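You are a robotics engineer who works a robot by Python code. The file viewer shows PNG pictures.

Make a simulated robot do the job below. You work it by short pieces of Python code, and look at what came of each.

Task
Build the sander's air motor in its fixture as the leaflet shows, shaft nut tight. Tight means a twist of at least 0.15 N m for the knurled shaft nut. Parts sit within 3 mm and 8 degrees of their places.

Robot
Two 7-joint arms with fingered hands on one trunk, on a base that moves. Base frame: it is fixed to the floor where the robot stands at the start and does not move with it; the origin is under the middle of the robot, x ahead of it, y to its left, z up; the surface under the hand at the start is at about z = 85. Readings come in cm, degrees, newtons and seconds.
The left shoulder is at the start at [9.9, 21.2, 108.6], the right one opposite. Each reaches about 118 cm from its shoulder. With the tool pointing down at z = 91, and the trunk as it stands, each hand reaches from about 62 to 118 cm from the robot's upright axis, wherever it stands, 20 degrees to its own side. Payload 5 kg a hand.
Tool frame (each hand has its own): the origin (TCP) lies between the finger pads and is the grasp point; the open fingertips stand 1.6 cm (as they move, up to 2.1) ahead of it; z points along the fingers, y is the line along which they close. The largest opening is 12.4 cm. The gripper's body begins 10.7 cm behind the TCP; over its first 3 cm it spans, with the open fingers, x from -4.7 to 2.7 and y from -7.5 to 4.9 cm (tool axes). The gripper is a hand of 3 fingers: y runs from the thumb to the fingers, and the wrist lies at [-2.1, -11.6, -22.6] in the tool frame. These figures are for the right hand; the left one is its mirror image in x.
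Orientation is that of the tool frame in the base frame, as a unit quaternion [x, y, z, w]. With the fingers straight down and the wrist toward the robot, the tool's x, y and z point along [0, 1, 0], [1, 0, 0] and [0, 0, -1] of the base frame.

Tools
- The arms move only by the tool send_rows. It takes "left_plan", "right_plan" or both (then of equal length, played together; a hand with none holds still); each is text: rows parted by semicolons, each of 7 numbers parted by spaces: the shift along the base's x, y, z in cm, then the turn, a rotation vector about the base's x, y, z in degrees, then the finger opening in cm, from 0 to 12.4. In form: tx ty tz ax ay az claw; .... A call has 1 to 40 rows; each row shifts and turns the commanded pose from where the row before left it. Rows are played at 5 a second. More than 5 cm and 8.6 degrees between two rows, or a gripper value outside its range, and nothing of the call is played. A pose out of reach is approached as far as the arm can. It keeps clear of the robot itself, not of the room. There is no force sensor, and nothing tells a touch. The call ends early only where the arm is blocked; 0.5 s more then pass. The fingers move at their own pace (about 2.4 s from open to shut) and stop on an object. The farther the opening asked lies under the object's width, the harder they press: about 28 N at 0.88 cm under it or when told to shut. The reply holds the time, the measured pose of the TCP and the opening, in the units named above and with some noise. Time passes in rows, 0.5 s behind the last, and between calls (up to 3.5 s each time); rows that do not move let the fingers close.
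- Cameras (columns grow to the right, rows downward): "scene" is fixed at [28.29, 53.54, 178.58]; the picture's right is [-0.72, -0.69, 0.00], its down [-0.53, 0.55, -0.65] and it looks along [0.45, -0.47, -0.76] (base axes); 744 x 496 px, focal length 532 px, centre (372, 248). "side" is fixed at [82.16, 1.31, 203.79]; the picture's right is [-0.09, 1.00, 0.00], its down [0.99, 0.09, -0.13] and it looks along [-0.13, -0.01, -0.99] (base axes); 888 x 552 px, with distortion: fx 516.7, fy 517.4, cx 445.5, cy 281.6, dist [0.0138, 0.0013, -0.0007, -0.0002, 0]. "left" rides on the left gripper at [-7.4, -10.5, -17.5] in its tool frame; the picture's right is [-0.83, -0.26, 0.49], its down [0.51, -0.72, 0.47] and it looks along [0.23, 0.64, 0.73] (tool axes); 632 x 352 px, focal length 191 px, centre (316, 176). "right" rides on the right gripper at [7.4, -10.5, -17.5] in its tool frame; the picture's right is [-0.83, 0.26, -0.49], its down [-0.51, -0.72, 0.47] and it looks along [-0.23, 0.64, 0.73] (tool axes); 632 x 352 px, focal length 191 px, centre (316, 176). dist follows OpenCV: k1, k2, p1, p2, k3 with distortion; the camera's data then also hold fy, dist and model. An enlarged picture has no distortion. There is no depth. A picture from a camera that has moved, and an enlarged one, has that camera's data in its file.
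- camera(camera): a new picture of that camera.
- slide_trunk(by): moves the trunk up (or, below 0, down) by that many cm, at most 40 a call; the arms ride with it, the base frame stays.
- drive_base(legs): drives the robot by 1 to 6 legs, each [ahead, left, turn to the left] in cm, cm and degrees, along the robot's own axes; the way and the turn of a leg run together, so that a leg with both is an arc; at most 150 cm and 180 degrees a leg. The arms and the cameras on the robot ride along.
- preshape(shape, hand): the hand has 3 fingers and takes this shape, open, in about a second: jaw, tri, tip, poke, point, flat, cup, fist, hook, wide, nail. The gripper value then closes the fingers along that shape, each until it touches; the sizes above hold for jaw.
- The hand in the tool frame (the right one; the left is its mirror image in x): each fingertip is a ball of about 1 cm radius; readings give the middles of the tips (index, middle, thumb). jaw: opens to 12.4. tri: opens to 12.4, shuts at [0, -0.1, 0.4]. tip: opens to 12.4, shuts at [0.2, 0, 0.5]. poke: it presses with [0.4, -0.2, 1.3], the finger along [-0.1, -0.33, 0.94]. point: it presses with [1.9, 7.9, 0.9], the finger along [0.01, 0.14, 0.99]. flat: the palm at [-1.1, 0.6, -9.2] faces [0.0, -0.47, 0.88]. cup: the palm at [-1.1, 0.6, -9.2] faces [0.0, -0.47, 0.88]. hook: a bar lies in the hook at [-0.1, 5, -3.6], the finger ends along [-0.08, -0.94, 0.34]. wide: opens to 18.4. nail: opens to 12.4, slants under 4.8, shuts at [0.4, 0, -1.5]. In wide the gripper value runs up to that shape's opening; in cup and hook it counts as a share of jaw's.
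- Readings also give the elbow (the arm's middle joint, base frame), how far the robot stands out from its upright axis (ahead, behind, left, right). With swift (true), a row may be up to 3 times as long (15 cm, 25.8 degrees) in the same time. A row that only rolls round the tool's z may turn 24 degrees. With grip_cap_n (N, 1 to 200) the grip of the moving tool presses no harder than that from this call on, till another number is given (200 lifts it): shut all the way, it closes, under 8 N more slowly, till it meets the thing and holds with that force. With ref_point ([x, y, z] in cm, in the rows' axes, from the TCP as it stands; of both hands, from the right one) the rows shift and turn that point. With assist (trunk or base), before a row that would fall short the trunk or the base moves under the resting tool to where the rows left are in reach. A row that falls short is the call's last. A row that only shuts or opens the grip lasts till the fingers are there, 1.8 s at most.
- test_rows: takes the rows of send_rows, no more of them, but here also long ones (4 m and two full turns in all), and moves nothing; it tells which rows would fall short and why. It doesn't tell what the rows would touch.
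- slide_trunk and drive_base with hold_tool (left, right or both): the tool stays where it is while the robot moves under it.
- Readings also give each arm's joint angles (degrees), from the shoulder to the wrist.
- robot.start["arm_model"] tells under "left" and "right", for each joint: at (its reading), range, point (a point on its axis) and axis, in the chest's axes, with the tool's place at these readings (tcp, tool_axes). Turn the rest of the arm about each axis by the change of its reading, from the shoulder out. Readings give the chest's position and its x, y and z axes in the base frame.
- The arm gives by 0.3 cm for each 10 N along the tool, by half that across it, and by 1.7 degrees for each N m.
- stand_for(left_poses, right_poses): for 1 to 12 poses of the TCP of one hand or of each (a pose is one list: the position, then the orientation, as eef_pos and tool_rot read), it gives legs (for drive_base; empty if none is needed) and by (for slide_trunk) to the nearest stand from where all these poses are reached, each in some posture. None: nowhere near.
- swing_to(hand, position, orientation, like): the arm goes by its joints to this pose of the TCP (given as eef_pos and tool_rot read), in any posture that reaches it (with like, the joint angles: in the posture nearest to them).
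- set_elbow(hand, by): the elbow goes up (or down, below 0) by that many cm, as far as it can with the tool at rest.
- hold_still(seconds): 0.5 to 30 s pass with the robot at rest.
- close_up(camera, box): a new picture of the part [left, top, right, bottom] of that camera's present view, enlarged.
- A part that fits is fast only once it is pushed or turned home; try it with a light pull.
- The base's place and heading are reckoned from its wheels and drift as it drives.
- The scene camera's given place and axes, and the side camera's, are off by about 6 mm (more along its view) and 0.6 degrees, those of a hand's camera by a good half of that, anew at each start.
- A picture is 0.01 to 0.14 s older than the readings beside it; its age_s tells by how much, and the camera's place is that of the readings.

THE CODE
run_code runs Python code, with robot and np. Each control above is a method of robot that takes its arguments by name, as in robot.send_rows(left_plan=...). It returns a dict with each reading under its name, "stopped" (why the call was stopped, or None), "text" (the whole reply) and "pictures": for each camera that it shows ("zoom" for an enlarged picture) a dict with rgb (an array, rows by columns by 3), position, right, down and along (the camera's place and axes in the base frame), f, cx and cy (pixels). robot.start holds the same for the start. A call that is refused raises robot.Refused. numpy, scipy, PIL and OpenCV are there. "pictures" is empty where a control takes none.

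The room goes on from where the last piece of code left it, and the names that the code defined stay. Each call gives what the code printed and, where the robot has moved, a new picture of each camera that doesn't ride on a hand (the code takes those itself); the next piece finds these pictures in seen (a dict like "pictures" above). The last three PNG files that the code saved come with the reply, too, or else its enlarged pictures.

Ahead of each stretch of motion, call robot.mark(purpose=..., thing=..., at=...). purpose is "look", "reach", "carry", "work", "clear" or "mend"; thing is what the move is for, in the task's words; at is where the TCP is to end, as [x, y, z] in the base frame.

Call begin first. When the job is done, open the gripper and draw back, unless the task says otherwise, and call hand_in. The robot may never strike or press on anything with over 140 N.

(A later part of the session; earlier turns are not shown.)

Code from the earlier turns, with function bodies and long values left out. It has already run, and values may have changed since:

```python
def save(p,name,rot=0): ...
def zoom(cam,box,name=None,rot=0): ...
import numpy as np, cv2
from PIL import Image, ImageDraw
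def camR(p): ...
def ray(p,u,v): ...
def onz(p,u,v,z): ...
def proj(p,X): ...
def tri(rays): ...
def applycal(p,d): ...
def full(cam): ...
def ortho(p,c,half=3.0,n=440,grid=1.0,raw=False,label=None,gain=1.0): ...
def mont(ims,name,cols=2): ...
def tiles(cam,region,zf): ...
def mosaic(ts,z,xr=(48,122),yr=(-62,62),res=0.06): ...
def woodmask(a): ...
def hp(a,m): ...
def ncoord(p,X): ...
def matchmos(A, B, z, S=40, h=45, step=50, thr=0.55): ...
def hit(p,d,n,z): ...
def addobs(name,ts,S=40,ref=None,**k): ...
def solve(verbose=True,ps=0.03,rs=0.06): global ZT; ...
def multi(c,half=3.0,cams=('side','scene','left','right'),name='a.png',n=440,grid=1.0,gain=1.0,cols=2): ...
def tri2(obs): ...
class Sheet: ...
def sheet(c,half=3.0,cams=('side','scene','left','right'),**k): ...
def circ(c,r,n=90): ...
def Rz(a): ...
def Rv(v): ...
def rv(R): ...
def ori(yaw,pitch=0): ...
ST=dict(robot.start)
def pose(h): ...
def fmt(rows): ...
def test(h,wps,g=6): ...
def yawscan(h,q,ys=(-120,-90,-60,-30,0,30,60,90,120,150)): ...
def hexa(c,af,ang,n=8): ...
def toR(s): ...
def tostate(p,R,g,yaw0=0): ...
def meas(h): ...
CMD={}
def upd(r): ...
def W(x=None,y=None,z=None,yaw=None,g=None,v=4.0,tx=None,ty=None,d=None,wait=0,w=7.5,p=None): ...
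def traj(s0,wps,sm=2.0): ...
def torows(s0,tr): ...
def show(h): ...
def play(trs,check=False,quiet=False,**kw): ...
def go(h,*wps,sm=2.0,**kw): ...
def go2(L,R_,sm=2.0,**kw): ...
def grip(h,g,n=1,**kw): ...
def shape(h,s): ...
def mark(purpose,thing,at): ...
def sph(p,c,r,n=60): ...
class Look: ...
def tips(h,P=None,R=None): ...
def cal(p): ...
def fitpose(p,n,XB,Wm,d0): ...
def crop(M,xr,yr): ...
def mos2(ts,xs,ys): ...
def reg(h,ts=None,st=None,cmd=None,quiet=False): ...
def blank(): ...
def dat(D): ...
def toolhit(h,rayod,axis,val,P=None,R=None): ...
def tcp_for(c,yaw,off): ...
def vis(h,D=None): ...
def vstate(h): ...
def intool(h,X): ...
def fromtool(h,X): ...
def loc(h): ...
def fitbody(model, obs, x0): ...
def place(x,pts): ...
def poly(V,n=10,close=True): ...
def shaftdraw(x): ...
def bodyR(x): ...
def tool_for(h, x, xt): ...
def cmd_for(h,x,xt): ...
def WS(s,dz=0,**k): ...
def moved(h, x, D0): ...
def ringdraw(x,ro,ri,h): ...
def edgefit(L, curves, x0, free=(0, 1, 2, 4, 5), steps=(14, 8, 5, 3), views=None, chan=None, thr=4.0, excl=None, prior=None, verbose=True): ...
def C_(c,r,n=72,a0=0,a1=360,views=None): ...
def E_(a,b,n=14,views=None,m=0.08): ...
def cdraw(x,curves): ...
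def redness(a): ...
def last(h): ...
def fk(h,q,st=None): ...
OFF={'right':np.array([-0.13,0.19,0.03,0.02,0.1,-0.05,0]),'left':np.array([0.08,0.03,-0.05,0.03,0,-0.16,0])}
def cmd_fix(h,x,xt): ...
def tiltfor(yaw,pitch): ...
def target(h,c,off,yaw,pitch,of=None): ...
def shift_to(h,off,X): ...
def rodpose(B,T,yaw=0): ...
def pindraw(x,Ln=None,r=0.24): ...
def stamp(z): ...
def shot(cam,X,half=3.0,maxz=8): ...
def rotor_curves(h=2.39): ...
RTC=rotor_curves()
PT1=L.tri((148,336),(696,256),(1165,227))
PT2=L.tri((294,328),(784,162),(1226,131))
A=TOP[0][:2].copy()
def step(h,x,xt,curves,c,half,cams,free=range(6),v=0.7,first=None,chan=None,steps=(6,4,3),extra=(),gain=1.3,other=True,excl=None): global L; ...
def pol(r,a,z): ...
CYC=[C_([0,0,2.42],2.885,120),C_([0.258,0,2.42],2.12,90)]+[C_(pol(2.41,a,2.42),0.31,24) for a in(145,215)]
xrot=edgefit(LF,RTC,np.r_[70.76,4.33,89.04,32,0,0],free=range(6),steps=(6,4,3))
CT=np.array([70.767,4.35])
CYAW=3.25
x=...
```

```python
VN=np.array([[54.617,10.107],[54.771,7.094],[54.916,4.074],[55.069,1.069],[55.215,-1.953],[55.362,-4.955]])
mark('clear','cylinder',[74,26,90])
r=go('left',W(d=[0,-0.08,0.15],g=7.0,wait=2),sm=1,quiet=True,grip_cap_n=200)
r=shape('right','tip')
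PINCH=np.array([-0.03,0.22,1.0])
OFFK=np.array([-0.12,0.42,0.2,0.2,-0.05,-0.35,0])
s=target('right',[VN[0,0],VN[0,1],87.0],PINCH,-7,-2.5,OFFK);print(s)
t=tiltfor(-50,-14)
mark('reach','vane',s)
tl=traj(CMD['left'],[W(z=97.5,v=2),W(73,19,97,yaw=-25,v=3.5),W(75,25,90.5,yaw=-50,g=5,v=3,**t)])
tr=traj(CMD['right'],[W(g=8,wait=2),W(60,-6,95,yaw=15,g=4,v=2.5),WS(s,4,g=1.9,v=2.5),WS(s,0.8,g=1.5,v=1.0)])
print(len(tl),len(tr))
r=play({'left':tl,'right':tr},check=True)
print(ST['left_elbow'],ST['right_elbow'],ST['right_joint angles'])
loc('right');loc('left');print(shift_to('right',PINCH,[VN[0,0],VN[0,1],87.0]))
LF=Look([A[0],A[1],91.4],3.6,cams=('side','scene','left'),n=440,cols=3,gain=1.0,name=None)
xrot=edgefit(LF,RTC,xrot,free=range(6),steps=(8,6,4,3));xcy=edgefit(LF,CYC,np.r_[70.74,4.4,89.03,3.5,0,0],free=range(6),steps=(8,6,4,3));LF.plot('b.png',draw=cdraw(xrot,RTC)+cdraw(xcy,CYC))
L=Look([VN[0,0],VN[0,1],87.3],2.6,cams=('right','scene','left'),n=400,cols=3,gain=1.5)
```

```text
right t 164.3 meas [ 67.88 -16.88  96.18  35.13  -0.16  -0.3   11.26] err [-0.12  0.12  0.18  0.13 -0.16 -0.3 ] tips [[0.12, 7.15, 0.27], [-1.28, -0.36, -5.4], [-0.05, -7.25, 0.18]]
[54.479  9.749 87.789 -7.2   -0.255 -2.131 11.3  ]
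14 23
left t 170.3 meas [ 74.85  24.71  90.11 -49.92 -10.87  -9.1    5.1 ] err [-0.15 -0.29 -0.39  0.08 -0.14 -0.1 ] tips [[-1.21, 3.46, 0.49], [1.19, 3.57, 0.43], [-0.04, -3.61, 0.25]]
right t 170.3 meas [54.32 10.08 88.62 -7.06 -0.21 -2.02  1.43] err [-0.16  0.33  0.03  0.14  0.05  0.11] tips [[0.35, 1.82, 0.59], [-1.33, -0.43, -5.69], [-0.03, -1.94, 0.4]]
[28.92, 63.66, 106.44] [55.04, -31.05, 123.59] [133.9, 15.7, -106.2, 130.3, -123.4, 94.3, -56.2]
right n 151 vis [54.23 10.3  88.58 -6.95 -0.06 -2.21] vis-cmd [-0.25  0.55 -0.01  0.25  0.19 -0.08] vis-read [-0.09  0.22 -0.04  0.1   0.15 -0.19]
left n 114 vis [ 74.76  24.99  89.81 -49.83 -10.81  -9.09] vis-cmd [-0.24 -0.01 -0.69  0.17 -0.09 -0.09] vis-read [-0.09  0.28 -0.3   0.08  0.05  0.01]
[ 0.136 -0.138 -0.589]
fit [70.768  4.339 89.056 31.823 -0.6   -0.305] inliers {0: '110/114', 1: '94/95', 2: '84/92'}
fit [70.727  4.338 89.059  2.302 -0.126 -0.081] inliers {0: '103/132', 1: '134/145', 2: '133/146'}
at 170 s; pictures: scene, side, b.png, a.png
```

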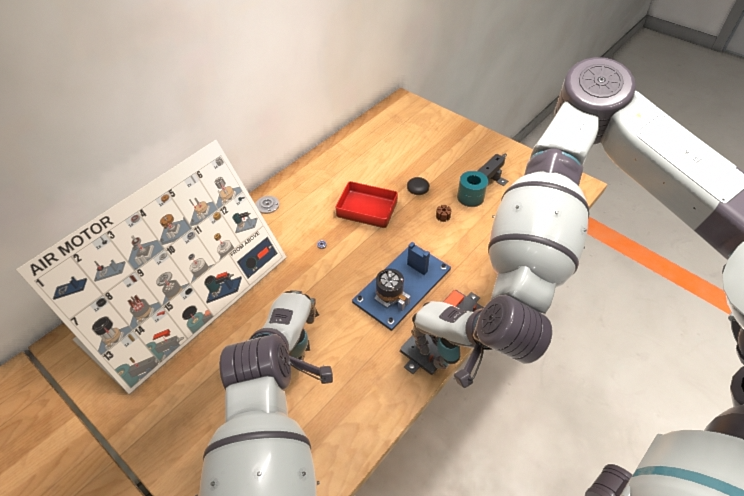

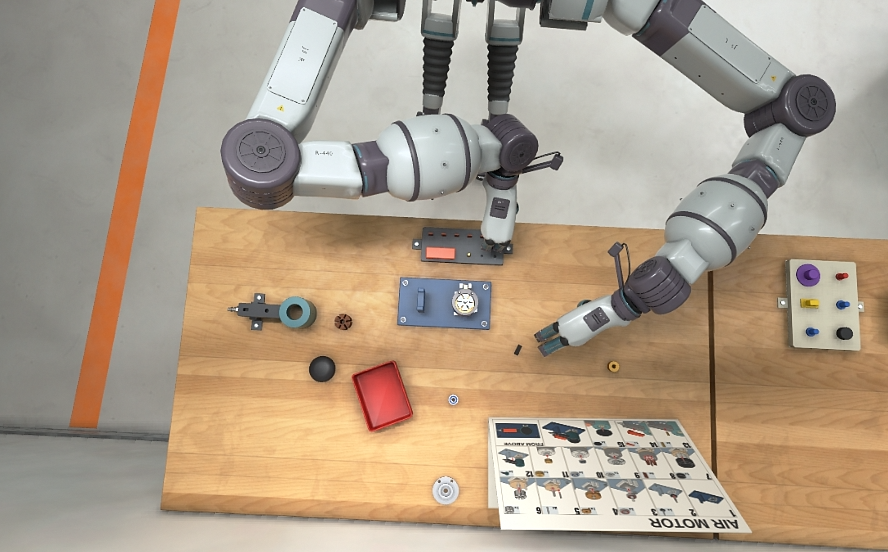

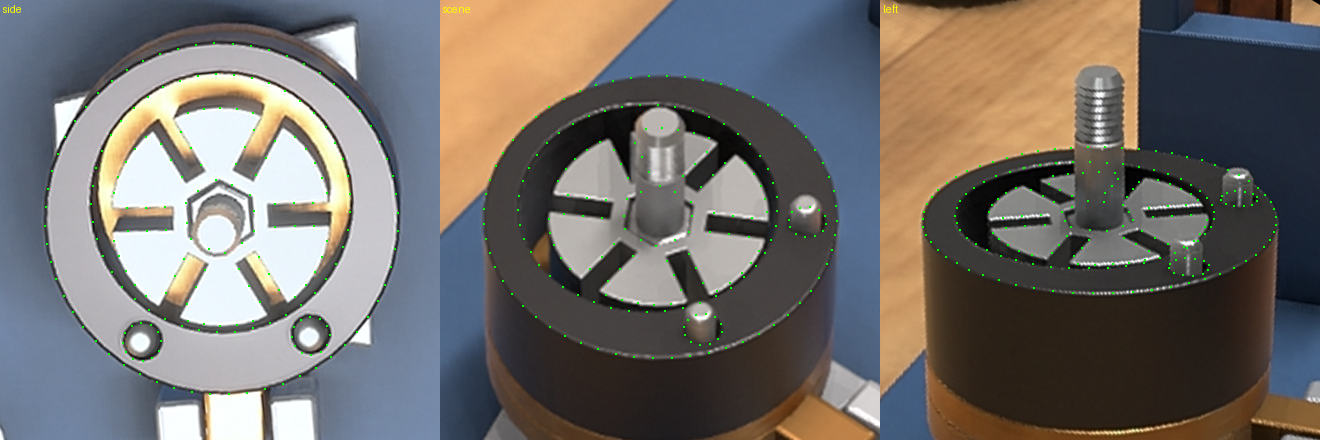

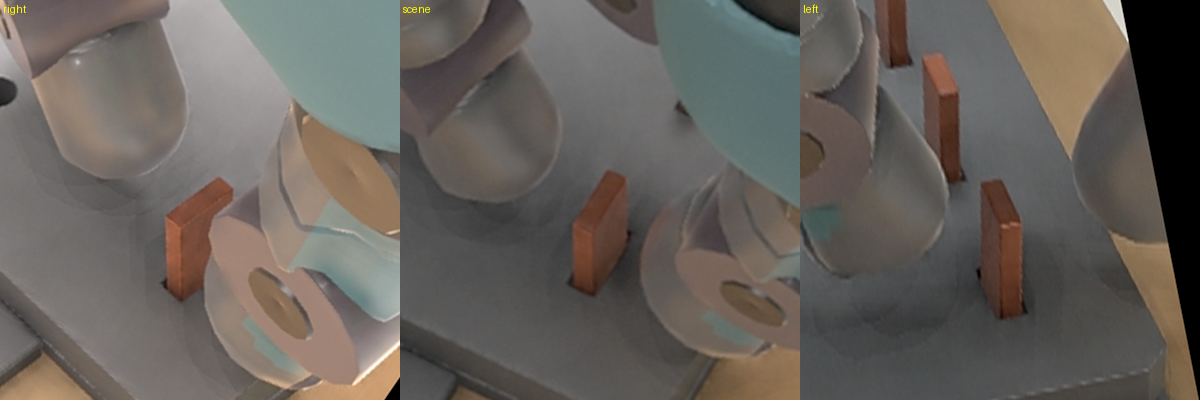

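```python
V1=np.r_[VN[0],87.0]
d=shift_to('right',PINCH,V1)
r=go('right',W(d=d*[0.85,0.85,1],g=1.0,v=0.3),grip_cap_n=7)
loc('right');print(shift_to('right',PINCH,V1),intool('right',V1))
L=Look([VN[0,0],VN[0,1],86.8],2.2,cams=('right','scene','left'),n=400,cols=3,gain=1.5)
```

```text
right t 171.8 meas [54.44  9.96 88.01 -7.06 -0.21 -2.02  0.99] err [-0.15  0.33  0.01  0.14  0.05  0.11] tips [[0.31, 1.53, 0.56], [-1.28, -0.42, -5.57], [-0.01, -1.79, 0.46]]
right n 154 vis [54.36 10.1  88.04 -6.95 -0.05 -2.23] vis-cmd [-0.24  0.46  0.04  0.25  0.21 -0.09] vis-read [-0.08  0.14  0.03  0.1   0.16 -0.21]
[ 0.006  0.068 -0.052] [0.038 0.216 1.053]
at 172 s; pictures: scene, side, a.png
```

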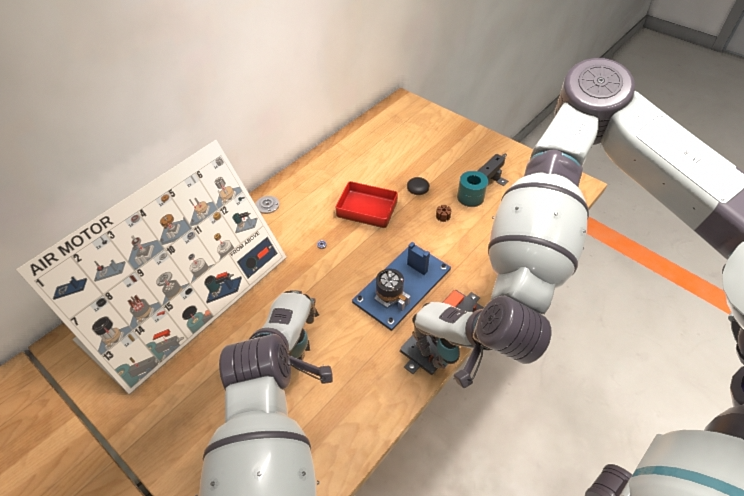

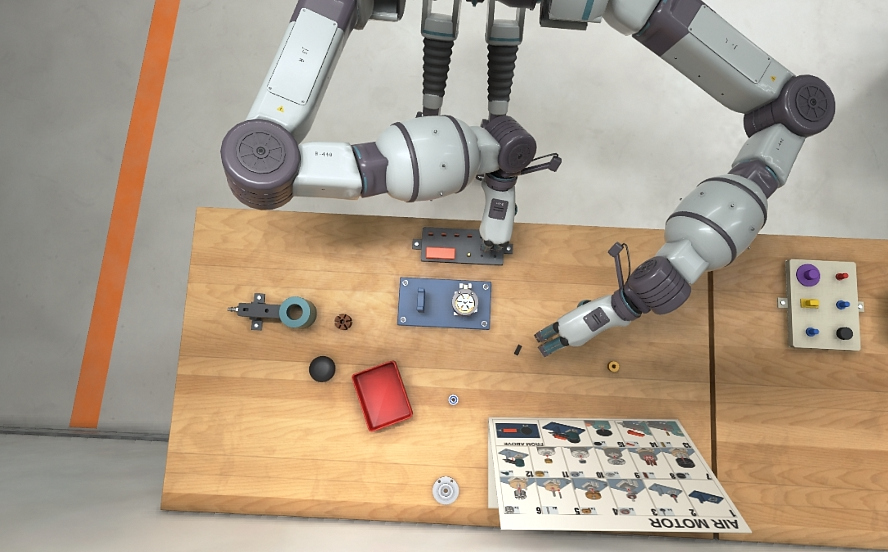

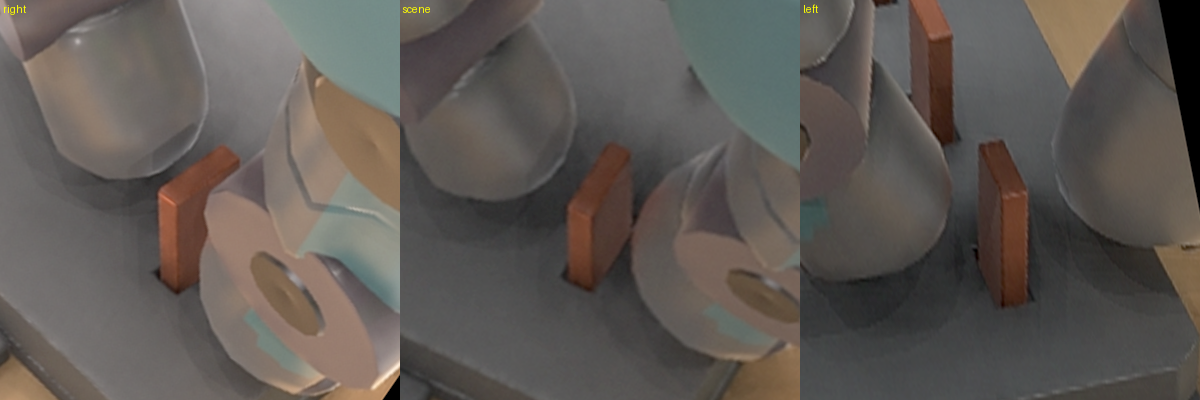

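```python
r=go('right',W(d=[0,0.03,-0.18],g=0.7),sm=1,quiet=True)
r=grip('right',0,n=3,grip_cap_n=7)
loc('right');xb=np.r_[VN[0],87.25-2.35,92.8,0,0];D0=last('right');print(intool('right',V1))
mark('carry','vane',[A[0],A[1]+1.3,93.6])
r=go('right',W(d=[0,0,1.2],v=0.4),W(d=[0.8,-0.3,1.6],v=1.0))
loc('right');loc('left');x=moved('right',xb,D0);print(x)
VH=2.35;VW=0.475;VT=0.14
def vane_edges(h=None):
    h=h or VH;c=lambda a,b,z:[a*VW,b*VT,z];E=[]
    for z in(0,h):
        for b in(1,-1): E.append(E_(c(-1,b,z),c(1,b,z),8))
        for a in(1,-1): E.append(E_(c(a,-1,z),c(a,1,z),4,m=0.2))
    for a in(1,-1):
        for b in(1,-1): E.append(E_(c(a,b,0),c(a,b,h),16))
    return E
L=Look(place(x,[0,0,1.1])[0],2.0,cams=('right','scene','left'),n=440,cols=3,gain=1.6,draw=cdraw(x,vane_edges()))
```

```text
right t 173.9 meas [54.39  9.92 88.01 -7.06 -0.14 -2.27  0.  ] err [-0.2   0.26  0.19  0.14  0.12 -0.13] tips [[0.33, 0.79, 0.61], [-1.27, -0.55, -6.38], [0.04, -1.05, 0.31]]
right n 147 vis [54.36 10.08 87.92 -6.97 -0.06 -2.26] vis-cmd [-0.23  0.42  0.1   0.23  0.2  -0.13] vis-read [-0.03  0.16 -0.09  0.09  0.08  0.01]
[0.054 0.213 0.928]
right t 175.6 meas [55.13  9.57 90.73 -6.97 -0.13 -2.1   0.  ] err [-0.26  0.21  0.11  0.23  0.13  0.03] tips [[0.33, 0.74, 0.59], [-1.27, -0.24, -7.06], [0.04, -1.05, 0.31]]
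right n 169 vis [55.03  9.83 90.75 -6.91 -0.05 -2.19] vis-cmd [-0.36  0.47  0.13  0.29  0.21 -0.06] vis-read [-0.1   0.26  0.02  0.06  0.08 -0.09]
left n 100 vis [ 74.77  24.98  89.8  -49.83 -10.81  -9.11] vis-cmd [-0.23 -0.02 -0.7   0.17 -0.09 -0.11] vis-read [-0.09  0.27 -0.31  0.09  0.06 -0.01]
[55.283  9.858 87.73  92.856  0.009  0.072]
at 176 s; pictures: scene, side, a.png
```

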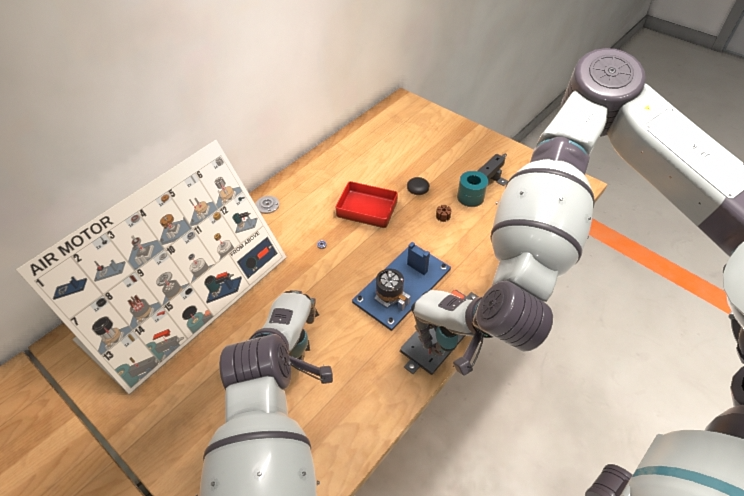

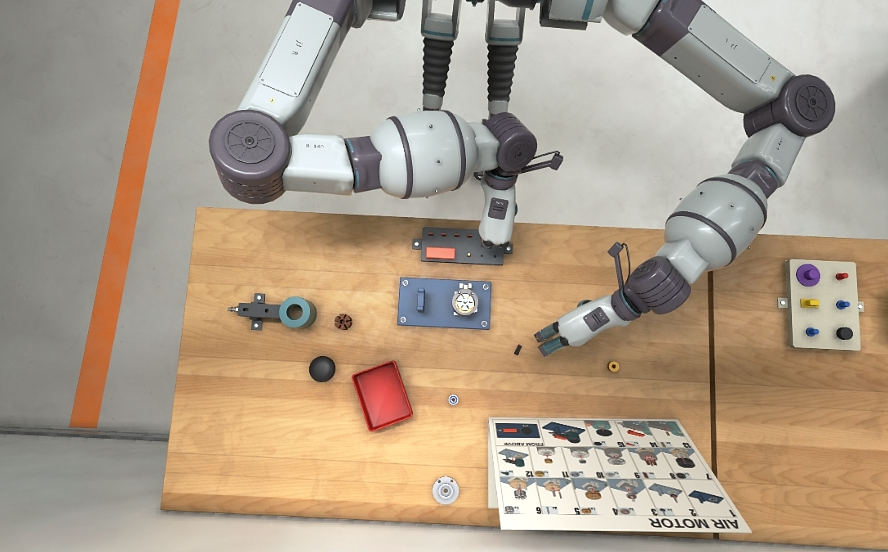

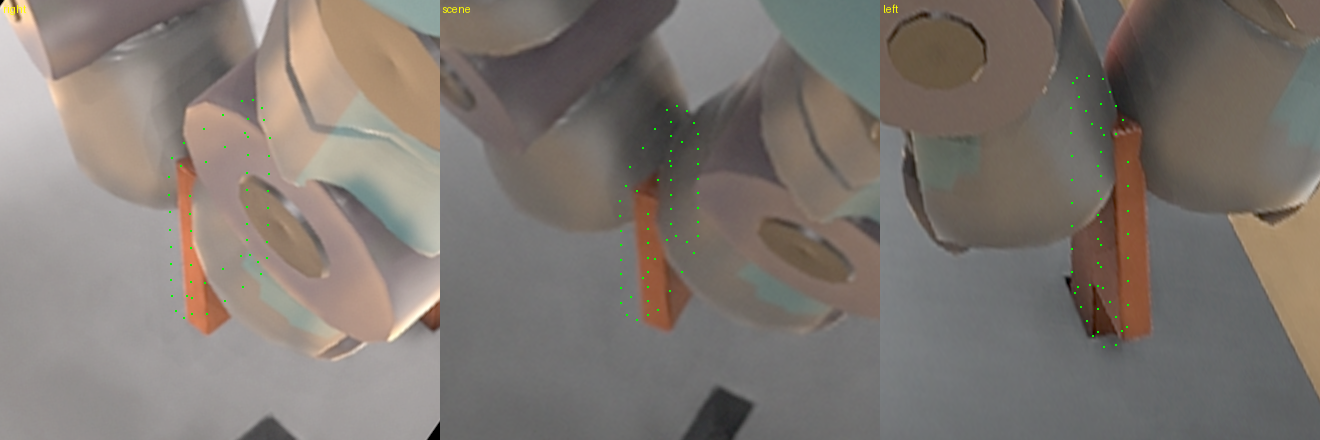

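```python
def vmodel(h): return {(a,b,z):np.array([a*VW,b*VT,z*h]) for a in(1,-1) for b in(1,-1) for z in(0,1)}
obs=[((1,-1,1),L.ray(1114,133)),((1,1,1),L.ray(1141,130)),((1,-1,0),L.ray(1123,342)),((1,1,0),L.ray(1151,337)),((-1,-1,0),L.ray(1098,287)),
((1,-1,1),L.ray(634,192)),((1,1,1),L.ray(657,198)),((1,-1,0),L.ray(644,322)),((1,1,0),L.ray(671,332)),((1,-1,1),L.ray(178,160)),((1,-1,0),L.ray(188,320)),((1,1,0),L.ray(210,335))]
for h in(2.25,2.3,2.35,2.4):
    xx,e=fitbody(vmodel(h),obs,x);print(h,xx,np.sqrt((e**2).mean()))
x,e=fitbody(vmodel(2.35),obs,x)
L.plot(draw=cdraw(x,vane_edges()));print(intool('right',place(x,[[0,0,0],[0,0,VH]])))
```

```text
2.25 [55.054  9.866 87.786 93.795  1.243  3.188] 0.030276503540974917
2.3 [55.055  9.852 87.767 93.317  0.475  2.912] 0.02692582403567252
2.35 [55.056  9.838 87.748 92.84  -0.264  2.646] 0.028136571693556888
2.4 [55.057  9.824 87.729 92.364 -0.976  2.389] 0.0304138126514911
[[-0.001 -0.092  3.   ]
 [ 0.032  0.103  0.658]]
at 176 s; pictures: a.png
```

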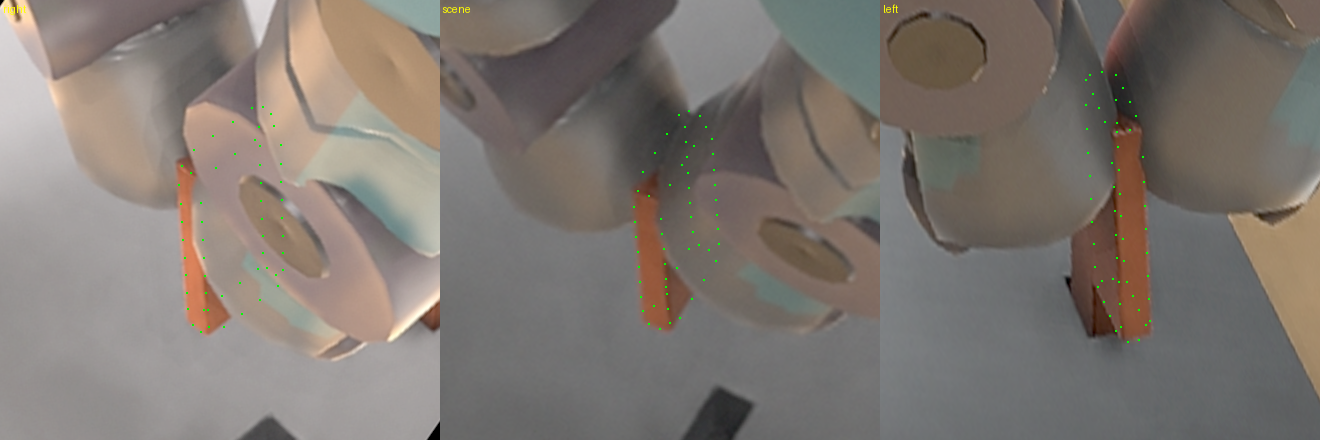

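```python
VH=2.32;x,e=fitbody(vmodel(VH),obs,x)
def slot(k,r=1.35,z=0,flip=False):
    a=xrot[3]+60*k;c=place(xrot,[0,0,2.39])[0]
    return np.r_[c[0]+r*np.cos(np.radians(a)),c[1]+r*np.sin(np.radians(a)),c[2]+z,a-(180 if flip else 0),0,0]
xb=x.copy();D0=last('right')
OFF['right']=np.array([-0.15,0.4,0.15,0.3,0.05,-0.25,0])
xt=slot(1,z=0.6);print(xt)
s=cmd_fix('right',x,xt);print(s)
r=go('right',W(d=[2.5,-0.8,3.8],v=2.2),WS(s,1.2,v=2.8),WS(s,v=0.6),sm=3,check=True)
loc('right');loc('left');x=moved('right',xb,D0);print(x,x-xt)
L=Look(place(x,[0,0,0.7])[0],2.0,cams=('right','scene','left'),n=440,cols=3,gain=1.4,draw=cdraw(x,vane_edges())+cdraw(xrot,RTC))
```

```text
[70.713  5.713 92.046 91.823  0.     0.   ]
[70.694  5.31  94.881 -8.515 -0.388 -4.735  0.   ]
right t 178.4 meas [70.49  5.46 94.95 -8.52 -0.34 -4.53  0.  ] err [-0.2   0.15  0.07 -0.01  0.05  0.21] tips [[0.38, 0.85, 0.59], [-1.27, -0.24, -7.06], [0.0, -0.98, 0.29]]
right n 135 vis [70.49  5.7  94.95 -8.47 -0.29 -4.58] vis-cmd [-0.2   0.39  0.07  0.05  0.1   0.16] vis-read [ 0.    0.24  0.    0.05  0.05 -0.05]
left n 113 vis [ 74.78  24.99  89.81 -49.83 -10.81  -9.11] vis-cmd [-0.22 -0.01 -0.69  0.17 -0.08 -0.11] vis-read [-0.09  0.28 -0.31  0.08  0.06 -0.  ]
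[70.642  5.707 91.968 91.571  0.069  0.404] [-0.071 -0.007 -0.078 -0.252  0.069  0.404]
at 178 s; pictures: scene, side, a.png
```

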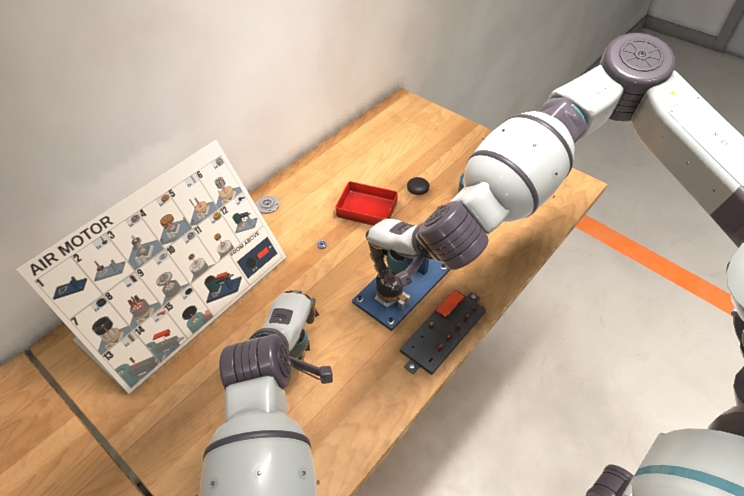

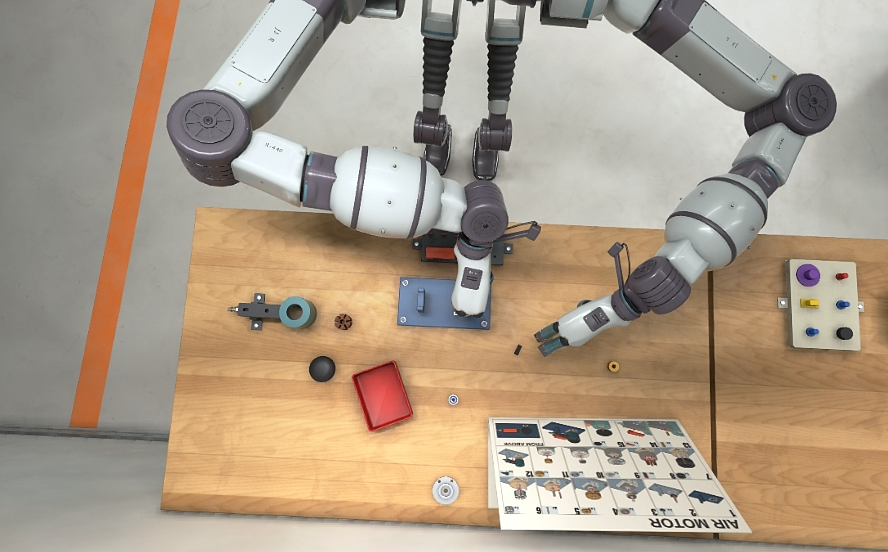

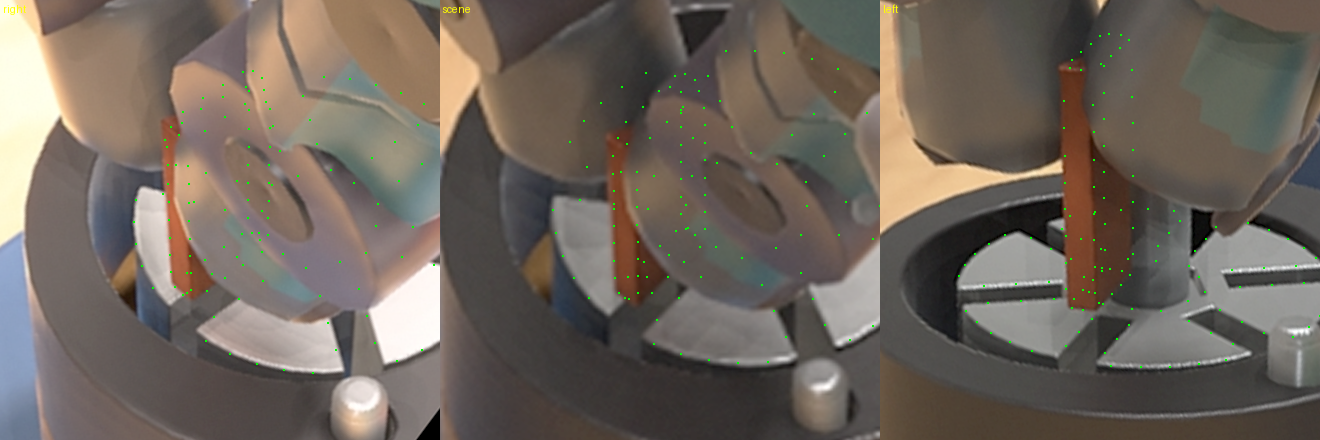

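```python
src='''
def segdist(o,P,a,b):
    # least distance of the sight lines o->P (stopping short of P) to the segment a-b
    t=np.linspace(0,1,12)[:,None];S=a+t*(b-a);d=P-o;Ln=np.linalg.norm(d,axis=1);d=d/Ln[:,None]
    s=np.clip(np.einsum('sk,nk->ns',S-o,d),0,Ln[:,None]);return np.linalg.norm(o+s[...,None]*d[:,None]-S[None],axis=-1).min(1)
def vane_curves(L,x,h='right',zmin=None):
    caps=[(fromtool(h,[-0.13,-1.0,0.84]),fromtool(h,[-0.1,-2.3,-1.3]),1.12),(fromtool(h,[0.2,1.05,0.98]),fromtool(h,[0.25,2.3,-0.6]),0.93),(np.r_[A,91.4],np.r_[A,93.6],0.46)]
    caps+=[(np.r_[p[0][:2],91.4],np.r_[p[0][:2],91.75],0.31) for p in(PT1,PT2)]
    R=bodyR(x);out=[];hw=np.array([VW,VT,VH/2]);c=np.array([0,0,VH/2])
    for k,V in enumerate(L.V):
        o=V['position'];ob=R.T@(o-x[:3])-c
        for ax in range(3):
            i,j=[m for m in range(3) if m!=ax]
            for si in(1,-1):
                for sj in(1,-1):
                    if (si*ob[i]>hw[i])==(sj*ob[j]>hw[j]): continue
                    a=c.copy();a[i]+=si*hw[i];a[j]+=sj*hw[j];b=a.copy();a[ax]-=hw[ax];b[ax]+=hw[ax]
                    P,T,_=E_(a,b,[10,5,22][ax],m=[.1,.22,.04][ax]);Pw=place(x,P);ok=np.ones(len(P),bool)
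                    for u,v,r in caps: ok&=segdist(o,Pw,u,v)>r
                    if zmin is not None: ok&=Pw[:,2]>zmin
                    if ok.any(): out.append((P[ok],T[ok],(k,)))
    return out
def vred(a): return 150*np.clip((a[...,0]-a[...,1])/(a[...,0]+a[...,1]+8),-1,0.22)/0.22
def vfit(L,x,steps=(12,8,5,4),views=None,sp=0.06,sa=1.5,zmin=None):
    x0=x.copy()
    for S_ in steps:
        cs=vane_curves(L,x,zmin=zmin)
        x=edgefit(L,cs,x,free=range(6),steps=(S_,),chan=vred,thr=7,views=views,prior=lambda y:np.r_[(y[:3]-x0[:3])/sp,(y[3:]-x0[3:])/sa]*0.7,verbose=S_==steps[-1])
    return x,cs
def plotcs(L,x,cs,name='a.png',extra=()):
    out=[]
    for k,(p,V,a) in enumerate(zip(L.ps,L.V,L.ims)):
        im=Image.fromarray(a);d=ImageDraw.Draw(im);d.text((3,3),p['cam'],fill=(255,255,0))
        for P,T,vw in cs:
            if vw is None or k in vw:
                for u,v in proj(V,place(x,P))-.5: d.rectangle([u-.5,v-.5,u+.5,v+.5],fill=(0,255,0))
        for cur in extra:
            for u,v in proj(V,np.atleast_2d(cur))-.5: d.rectangle([u-.5,v-.5,u+.5,v+.5],fill=(0,200,255))
        out.append(im)
    mont(out,name,L.cols)
def slotdraw(xt): 
    y=xt.copy();y[2]=place(xrot,[0,0,2.39])[0,2];return [place(y,poly([[-.5,s*.19,0],[.5,s*.19,0]],10,False)) for s in(1,-1)]
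def serr(x,xt): e=x-xt;e[:3]=Rz(xt[3]).T@e[:3];return e
'''
open('h16.py','w').write(src); exec(src)
obs=[((1,-1,1),L.ray(1059,68)),((1,1,1),L.ray(1084,68)),((1,-1,0),L.ray(1068,307)),((1,1,0),L.ray(1096,310)),((-1,1,0),L.ray(1133,254)),
((1,-1,1),L.ray(606,136)),((1,-1,0),L.ray(616,297)),((1,1,0),L.ray(637,305)),((1,-1,1),L.ray(162,120)),((1,-1,0),L.ray(172,287)),((1,1,0),L.ray(193,299))]
print(fitbody(vmodel(VH),obs,x))
x,cs=vfit(L,x);plotcs(L,x,cs,extra=slotdraw(xt));print(serr(x,xt))
```

```text
(array([70.627,  5.727, 92.034, 94.305, -1.414,  1.864]), array([0.03, 0.03, 0.03, 0.03, 0.1 , 0.01, 0.06, 0.03, 0.05, 0.02, 0.02]))
fit [70.648  5.706 91.988 92.961 -0.85   1.5  ] inliers {0: '24/24', 1: '13/14', 2: '26/27'}
[-0.005  0.065 -0.058  1.138 -0.85   1.5  ]
at 178 s; pictures: a.png
```

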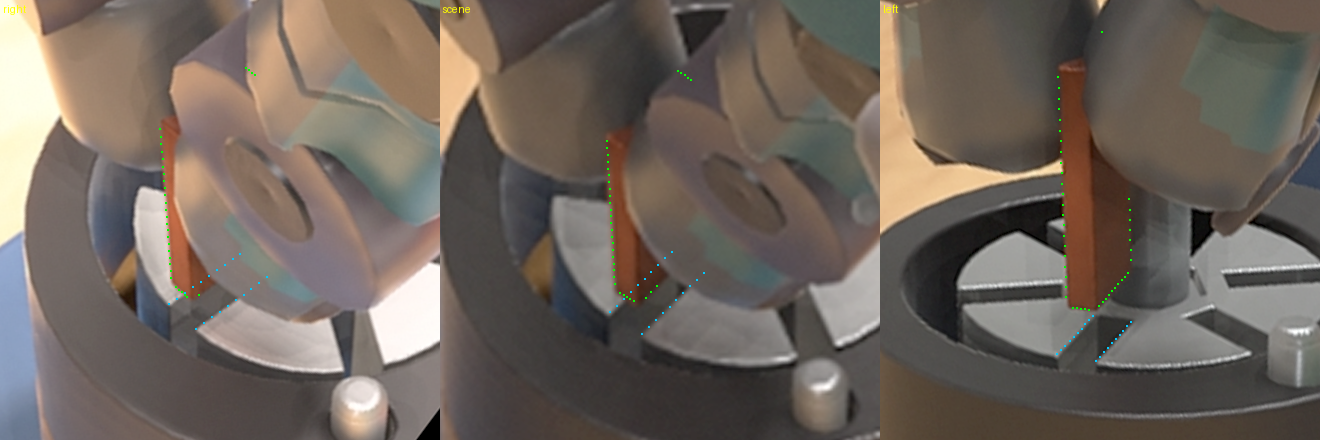

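```python
def vlook(x,xt,cams=('right','scene','left'),name='a.png',views=None,steps=(8,5,4),**k):
    global L
    L=Look(place(x,[0,0,0.9])[0],1.8,cams=cams,n=360,cols=3,gain=1.4,name=None)
    top=place(xrot,[0,0,2.39])[0,2]
    x,cs=vfit(L,x,steps=steps,views=views,zmin=top+0.03,**k);plotcs(L,x,cs,name,extra=slotdraw(xt))
    e=serr(x,xt);print('err radial,across,z,yaw,tx,ty',e.round(3),'height',round(x[2]-top,3));return x
def vstep(x,xt,z,v=0.2,first=0.1,gain=0.85,rot=True,**k):
    xb=x.copy();D0=last('right');t=xt.copy();t[2]=place(xrot,[0,0,2.39])[0,2]+z;t[:2]=x[:2]+gain*(t[:2]-x[:2])
    if not rot: t[3:]=x[3:]
    s=cmd_for('right',x,t);dz=CMD['right'][2]-s[2]
    if not rot: s[3:6]=CMD['right'][3:6]
    go('right',WS(s,dz-min(first,abs(dz)/2),v=0.2,w=2),WS(s,v=v),quiet=True)
    loc('right');reg('left',quiet=True);x=moved('right',xb,D0);print('pred',serr(x,xt).round(3))
    return vlook(x,xt,**k)
x=vstep(x,xt,0.13)
```

```text
right n 138 vis [70.44  5.71 94.62 -9.46  0.36 -6.16] vis-cmd [-0.23  0.43  0.16  0.23  0.02  0.09] vis-read [-0.08  0.28  0.04 -0.12  0.13 -0.04]
pred [ 0.038  0.035 -0.383  0.178 -0.092 -0.069]
fit [70.678  5.756 91.668 92.28   0.076  0.096] inliers {0: '21/22', 1: '19/20', 2: '32/33'}
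err radial,across,z,yaw,tx,ty [ 0.044  0.034 -0.378  0.457  0.076  0.096] height 0.222
at 180 s; pictures: scene, side, a.png
```

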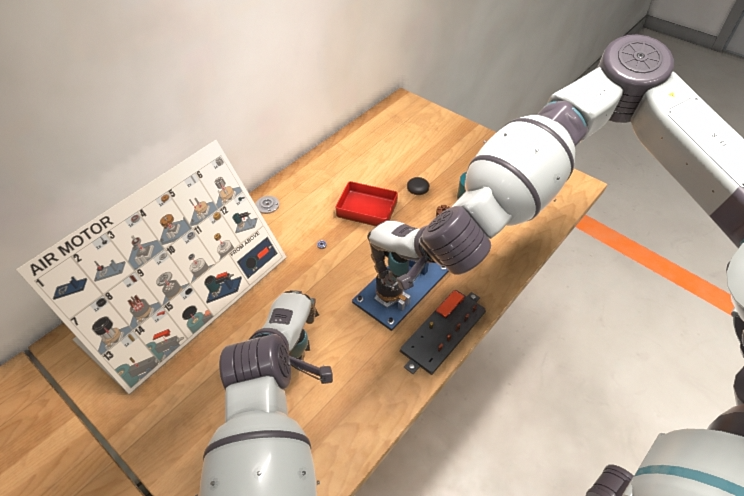

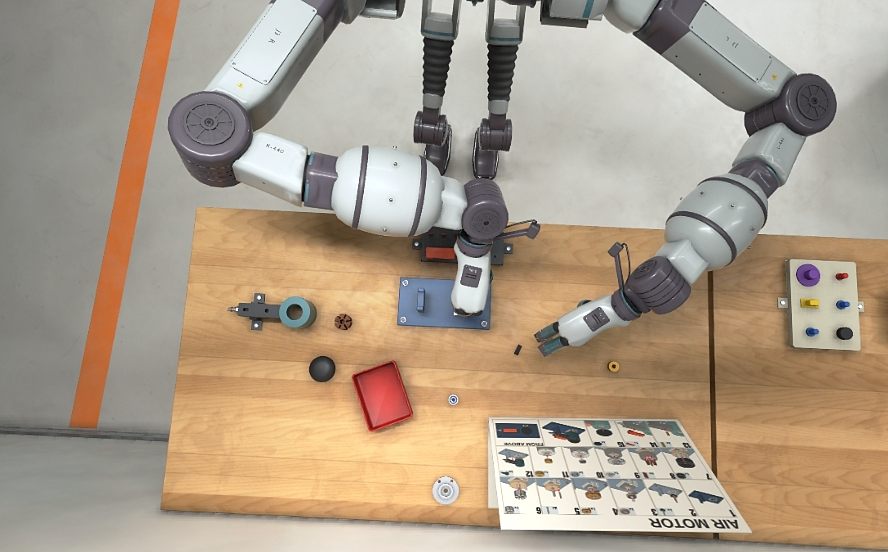

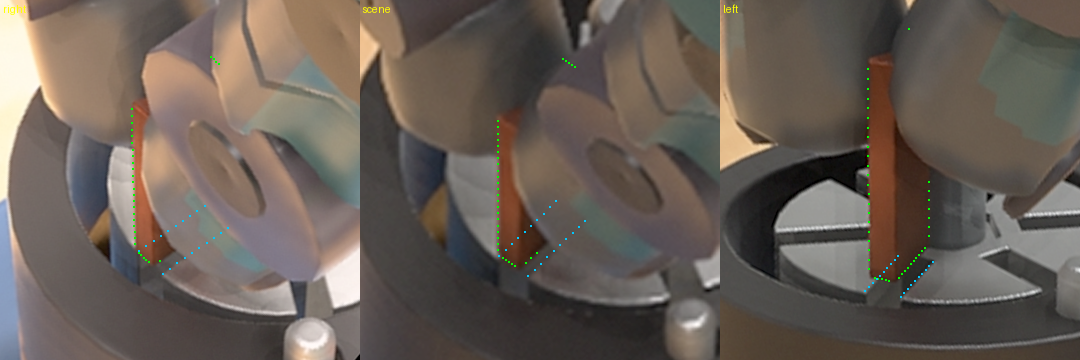

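```python
x=vstep(x,xt,-0.42,v=0.2,first=0.08,rot=False,gain=1.0)
```

```text
right n 136 vis [70.52  5.65 93.98 -9.45  0.35 -6.17] vis-cmd [-0.18  0.41  0.16  0.24  0.01  0.07] vis-read [-0.02  0.24  0.09 -0.11  0.12 -0.05]
pred [-0.022 -0.046 -1.024  0.462  0.065  0.082]
fit [70.738  5.693 91.023 92.89  -0.377  0.478] inliers {0: '18/18', 1: '9/9', 2: '15/16'}
err radial,across,z,yaw,tx,ty [-0.021 -0.025 -1.023  1.067 -0.377  0.478] height -0.423
at 181 s; pictures: scene, side, a.png
```

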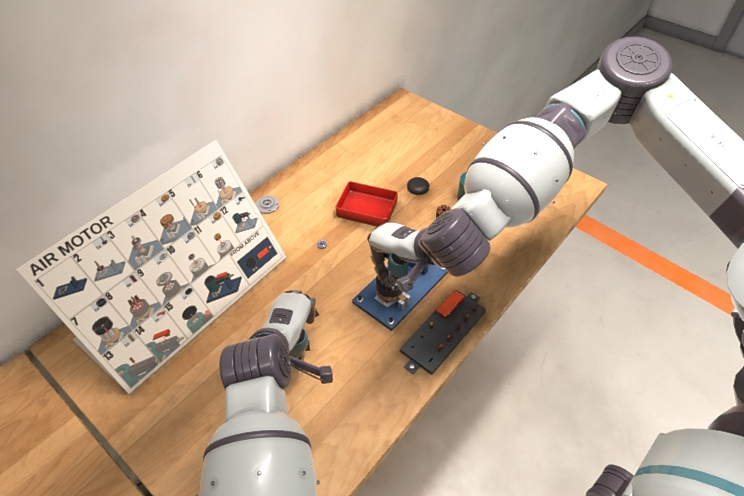

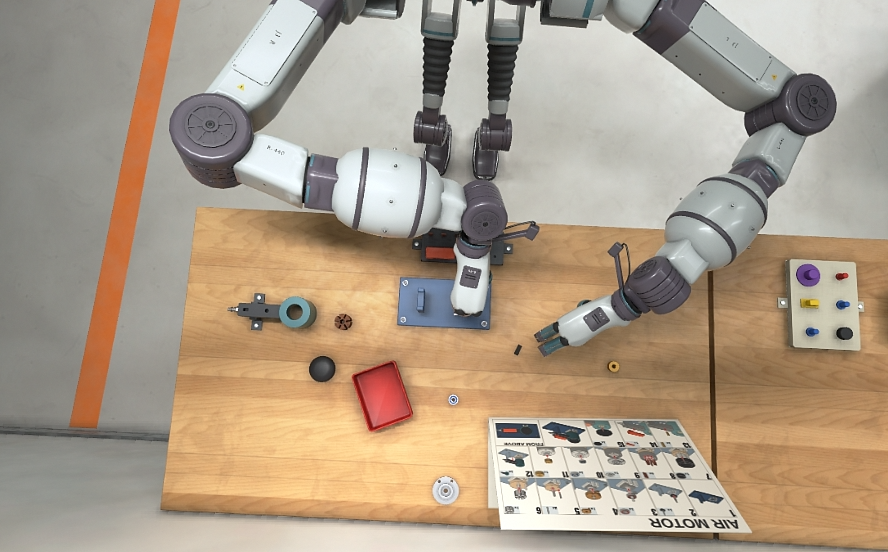

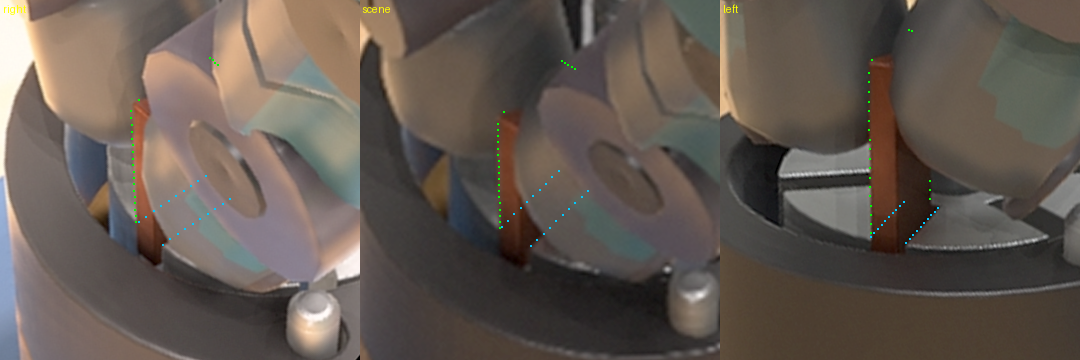

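```python
mark('clear','vane',CMD['right'][:3]+[0,0,3])
r=grip('right',0.7,n=2,grip_cap_n=200)
L=Look(xt[:3],2.4,cams=('right','scene','left'),n=360,cols=3,gain=1.4)
```

```text
right t 182.9 meas [70.54  5.42 93.89 -9.35  0.23 -6.12  0.68] err [-0.17  0.19  0.07  0.35 -0.11  0.12] tips [[0.29, 1.26, 0.44], [-1.33, -0.32, -5.92], [0.01, -1.48, 0.47]]
at 183 s; pictures: scene, side, a.png
```

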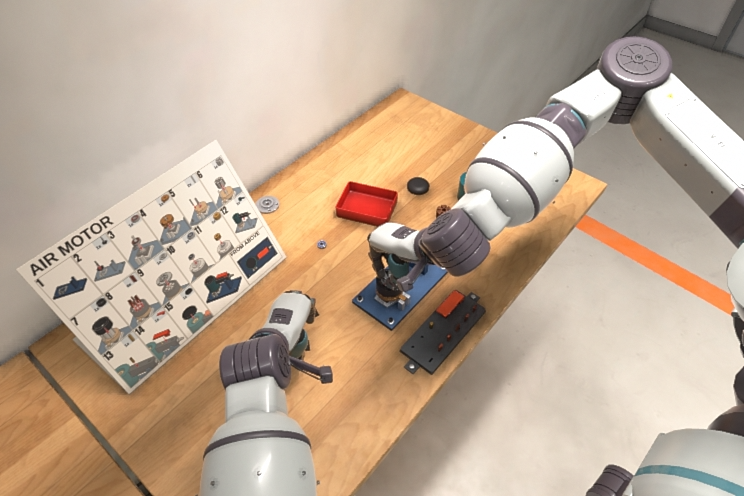

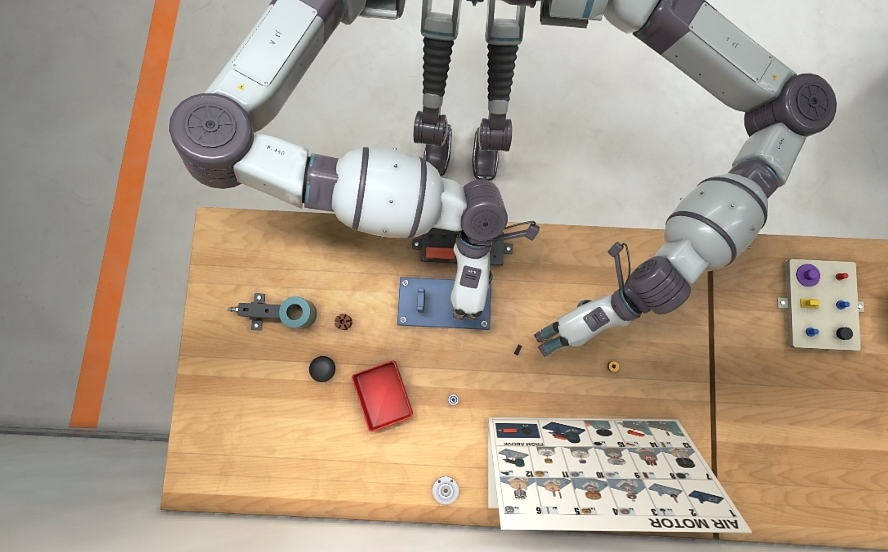

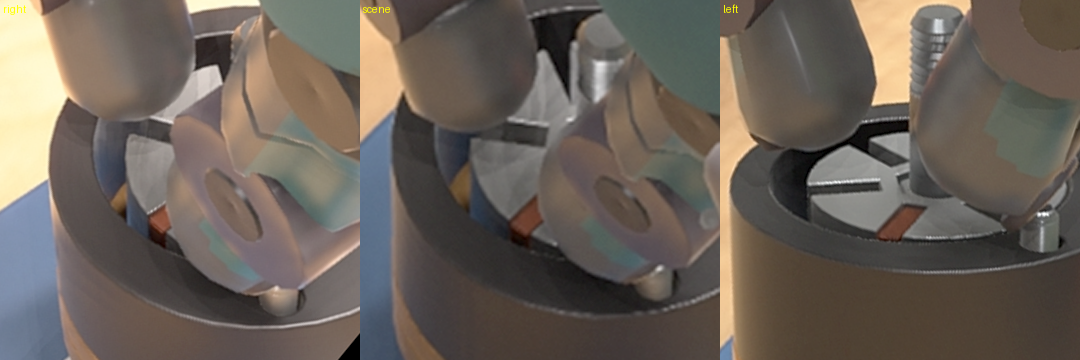

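```python
PINCH=np.array([0.02,0.12,1.0]);OFFK=np.array([-0.24,0.47,0.05,0.25,0.15,-0.1,0])
def to_vane(i):
    global VI,VP
    VI=i;VP=np.r_[VN[i],86.95]
    s=target('right',VP,PINCH,-7.5,-4.0,OFFK);mark('reach','vane',s)
    c=CMD['right'];m=c+0.35*(s-c)
    go('right',W(d=[0,0,2.6],v=1.5),W(m[0],m[1],96.4,yaw=m[3],g=1.5,v=3),WS(s,2.8,v=3),WS(s,0.1,v=0.8),check=True,quiet=True)
    loc('right');reg('left',quiet=True);print('shift',shift_to('right',PINCH,VP),ST['right_elbow'])
def fixlook(name='b.png'):
    global xrot,LF
    LF=Look([A[0],A[1],91.4],3.3,cams=('side','scene','left'),n=360,cols=3,gain=1.0,name=None)
    xrot=edgefit(LF,RTC,xrot,free=range(6),steps=(5,4,3));LF.plot(name,draw=cdraw(xrot,RTC))
to_vane(1);fixlook()
L=Look(VP,2.2,cams=('right','scene','left'),n=300,cols=3,gain=1.5)
```

```text
right n 147 vis [54.64  6.97 88.15 -7.64 -0.6  -4.06] vis-cmd [-0.18  0.34  0.16  0.11  0.07 -0.2 ] vis-read [-0.12  0.19 -0.13 -0.01  0.07 -0.13]
shift [-0.062  0.135 -0.209] [54.51, -33.82, 122.86]
fit [70.772  4.34  89.05  31.916 -0.555 -0.416] inliers {0: '115/120', 1: '94/95', 2: '97/104'}
at 186 s; pictures: scene, side, b.png, a.png
```

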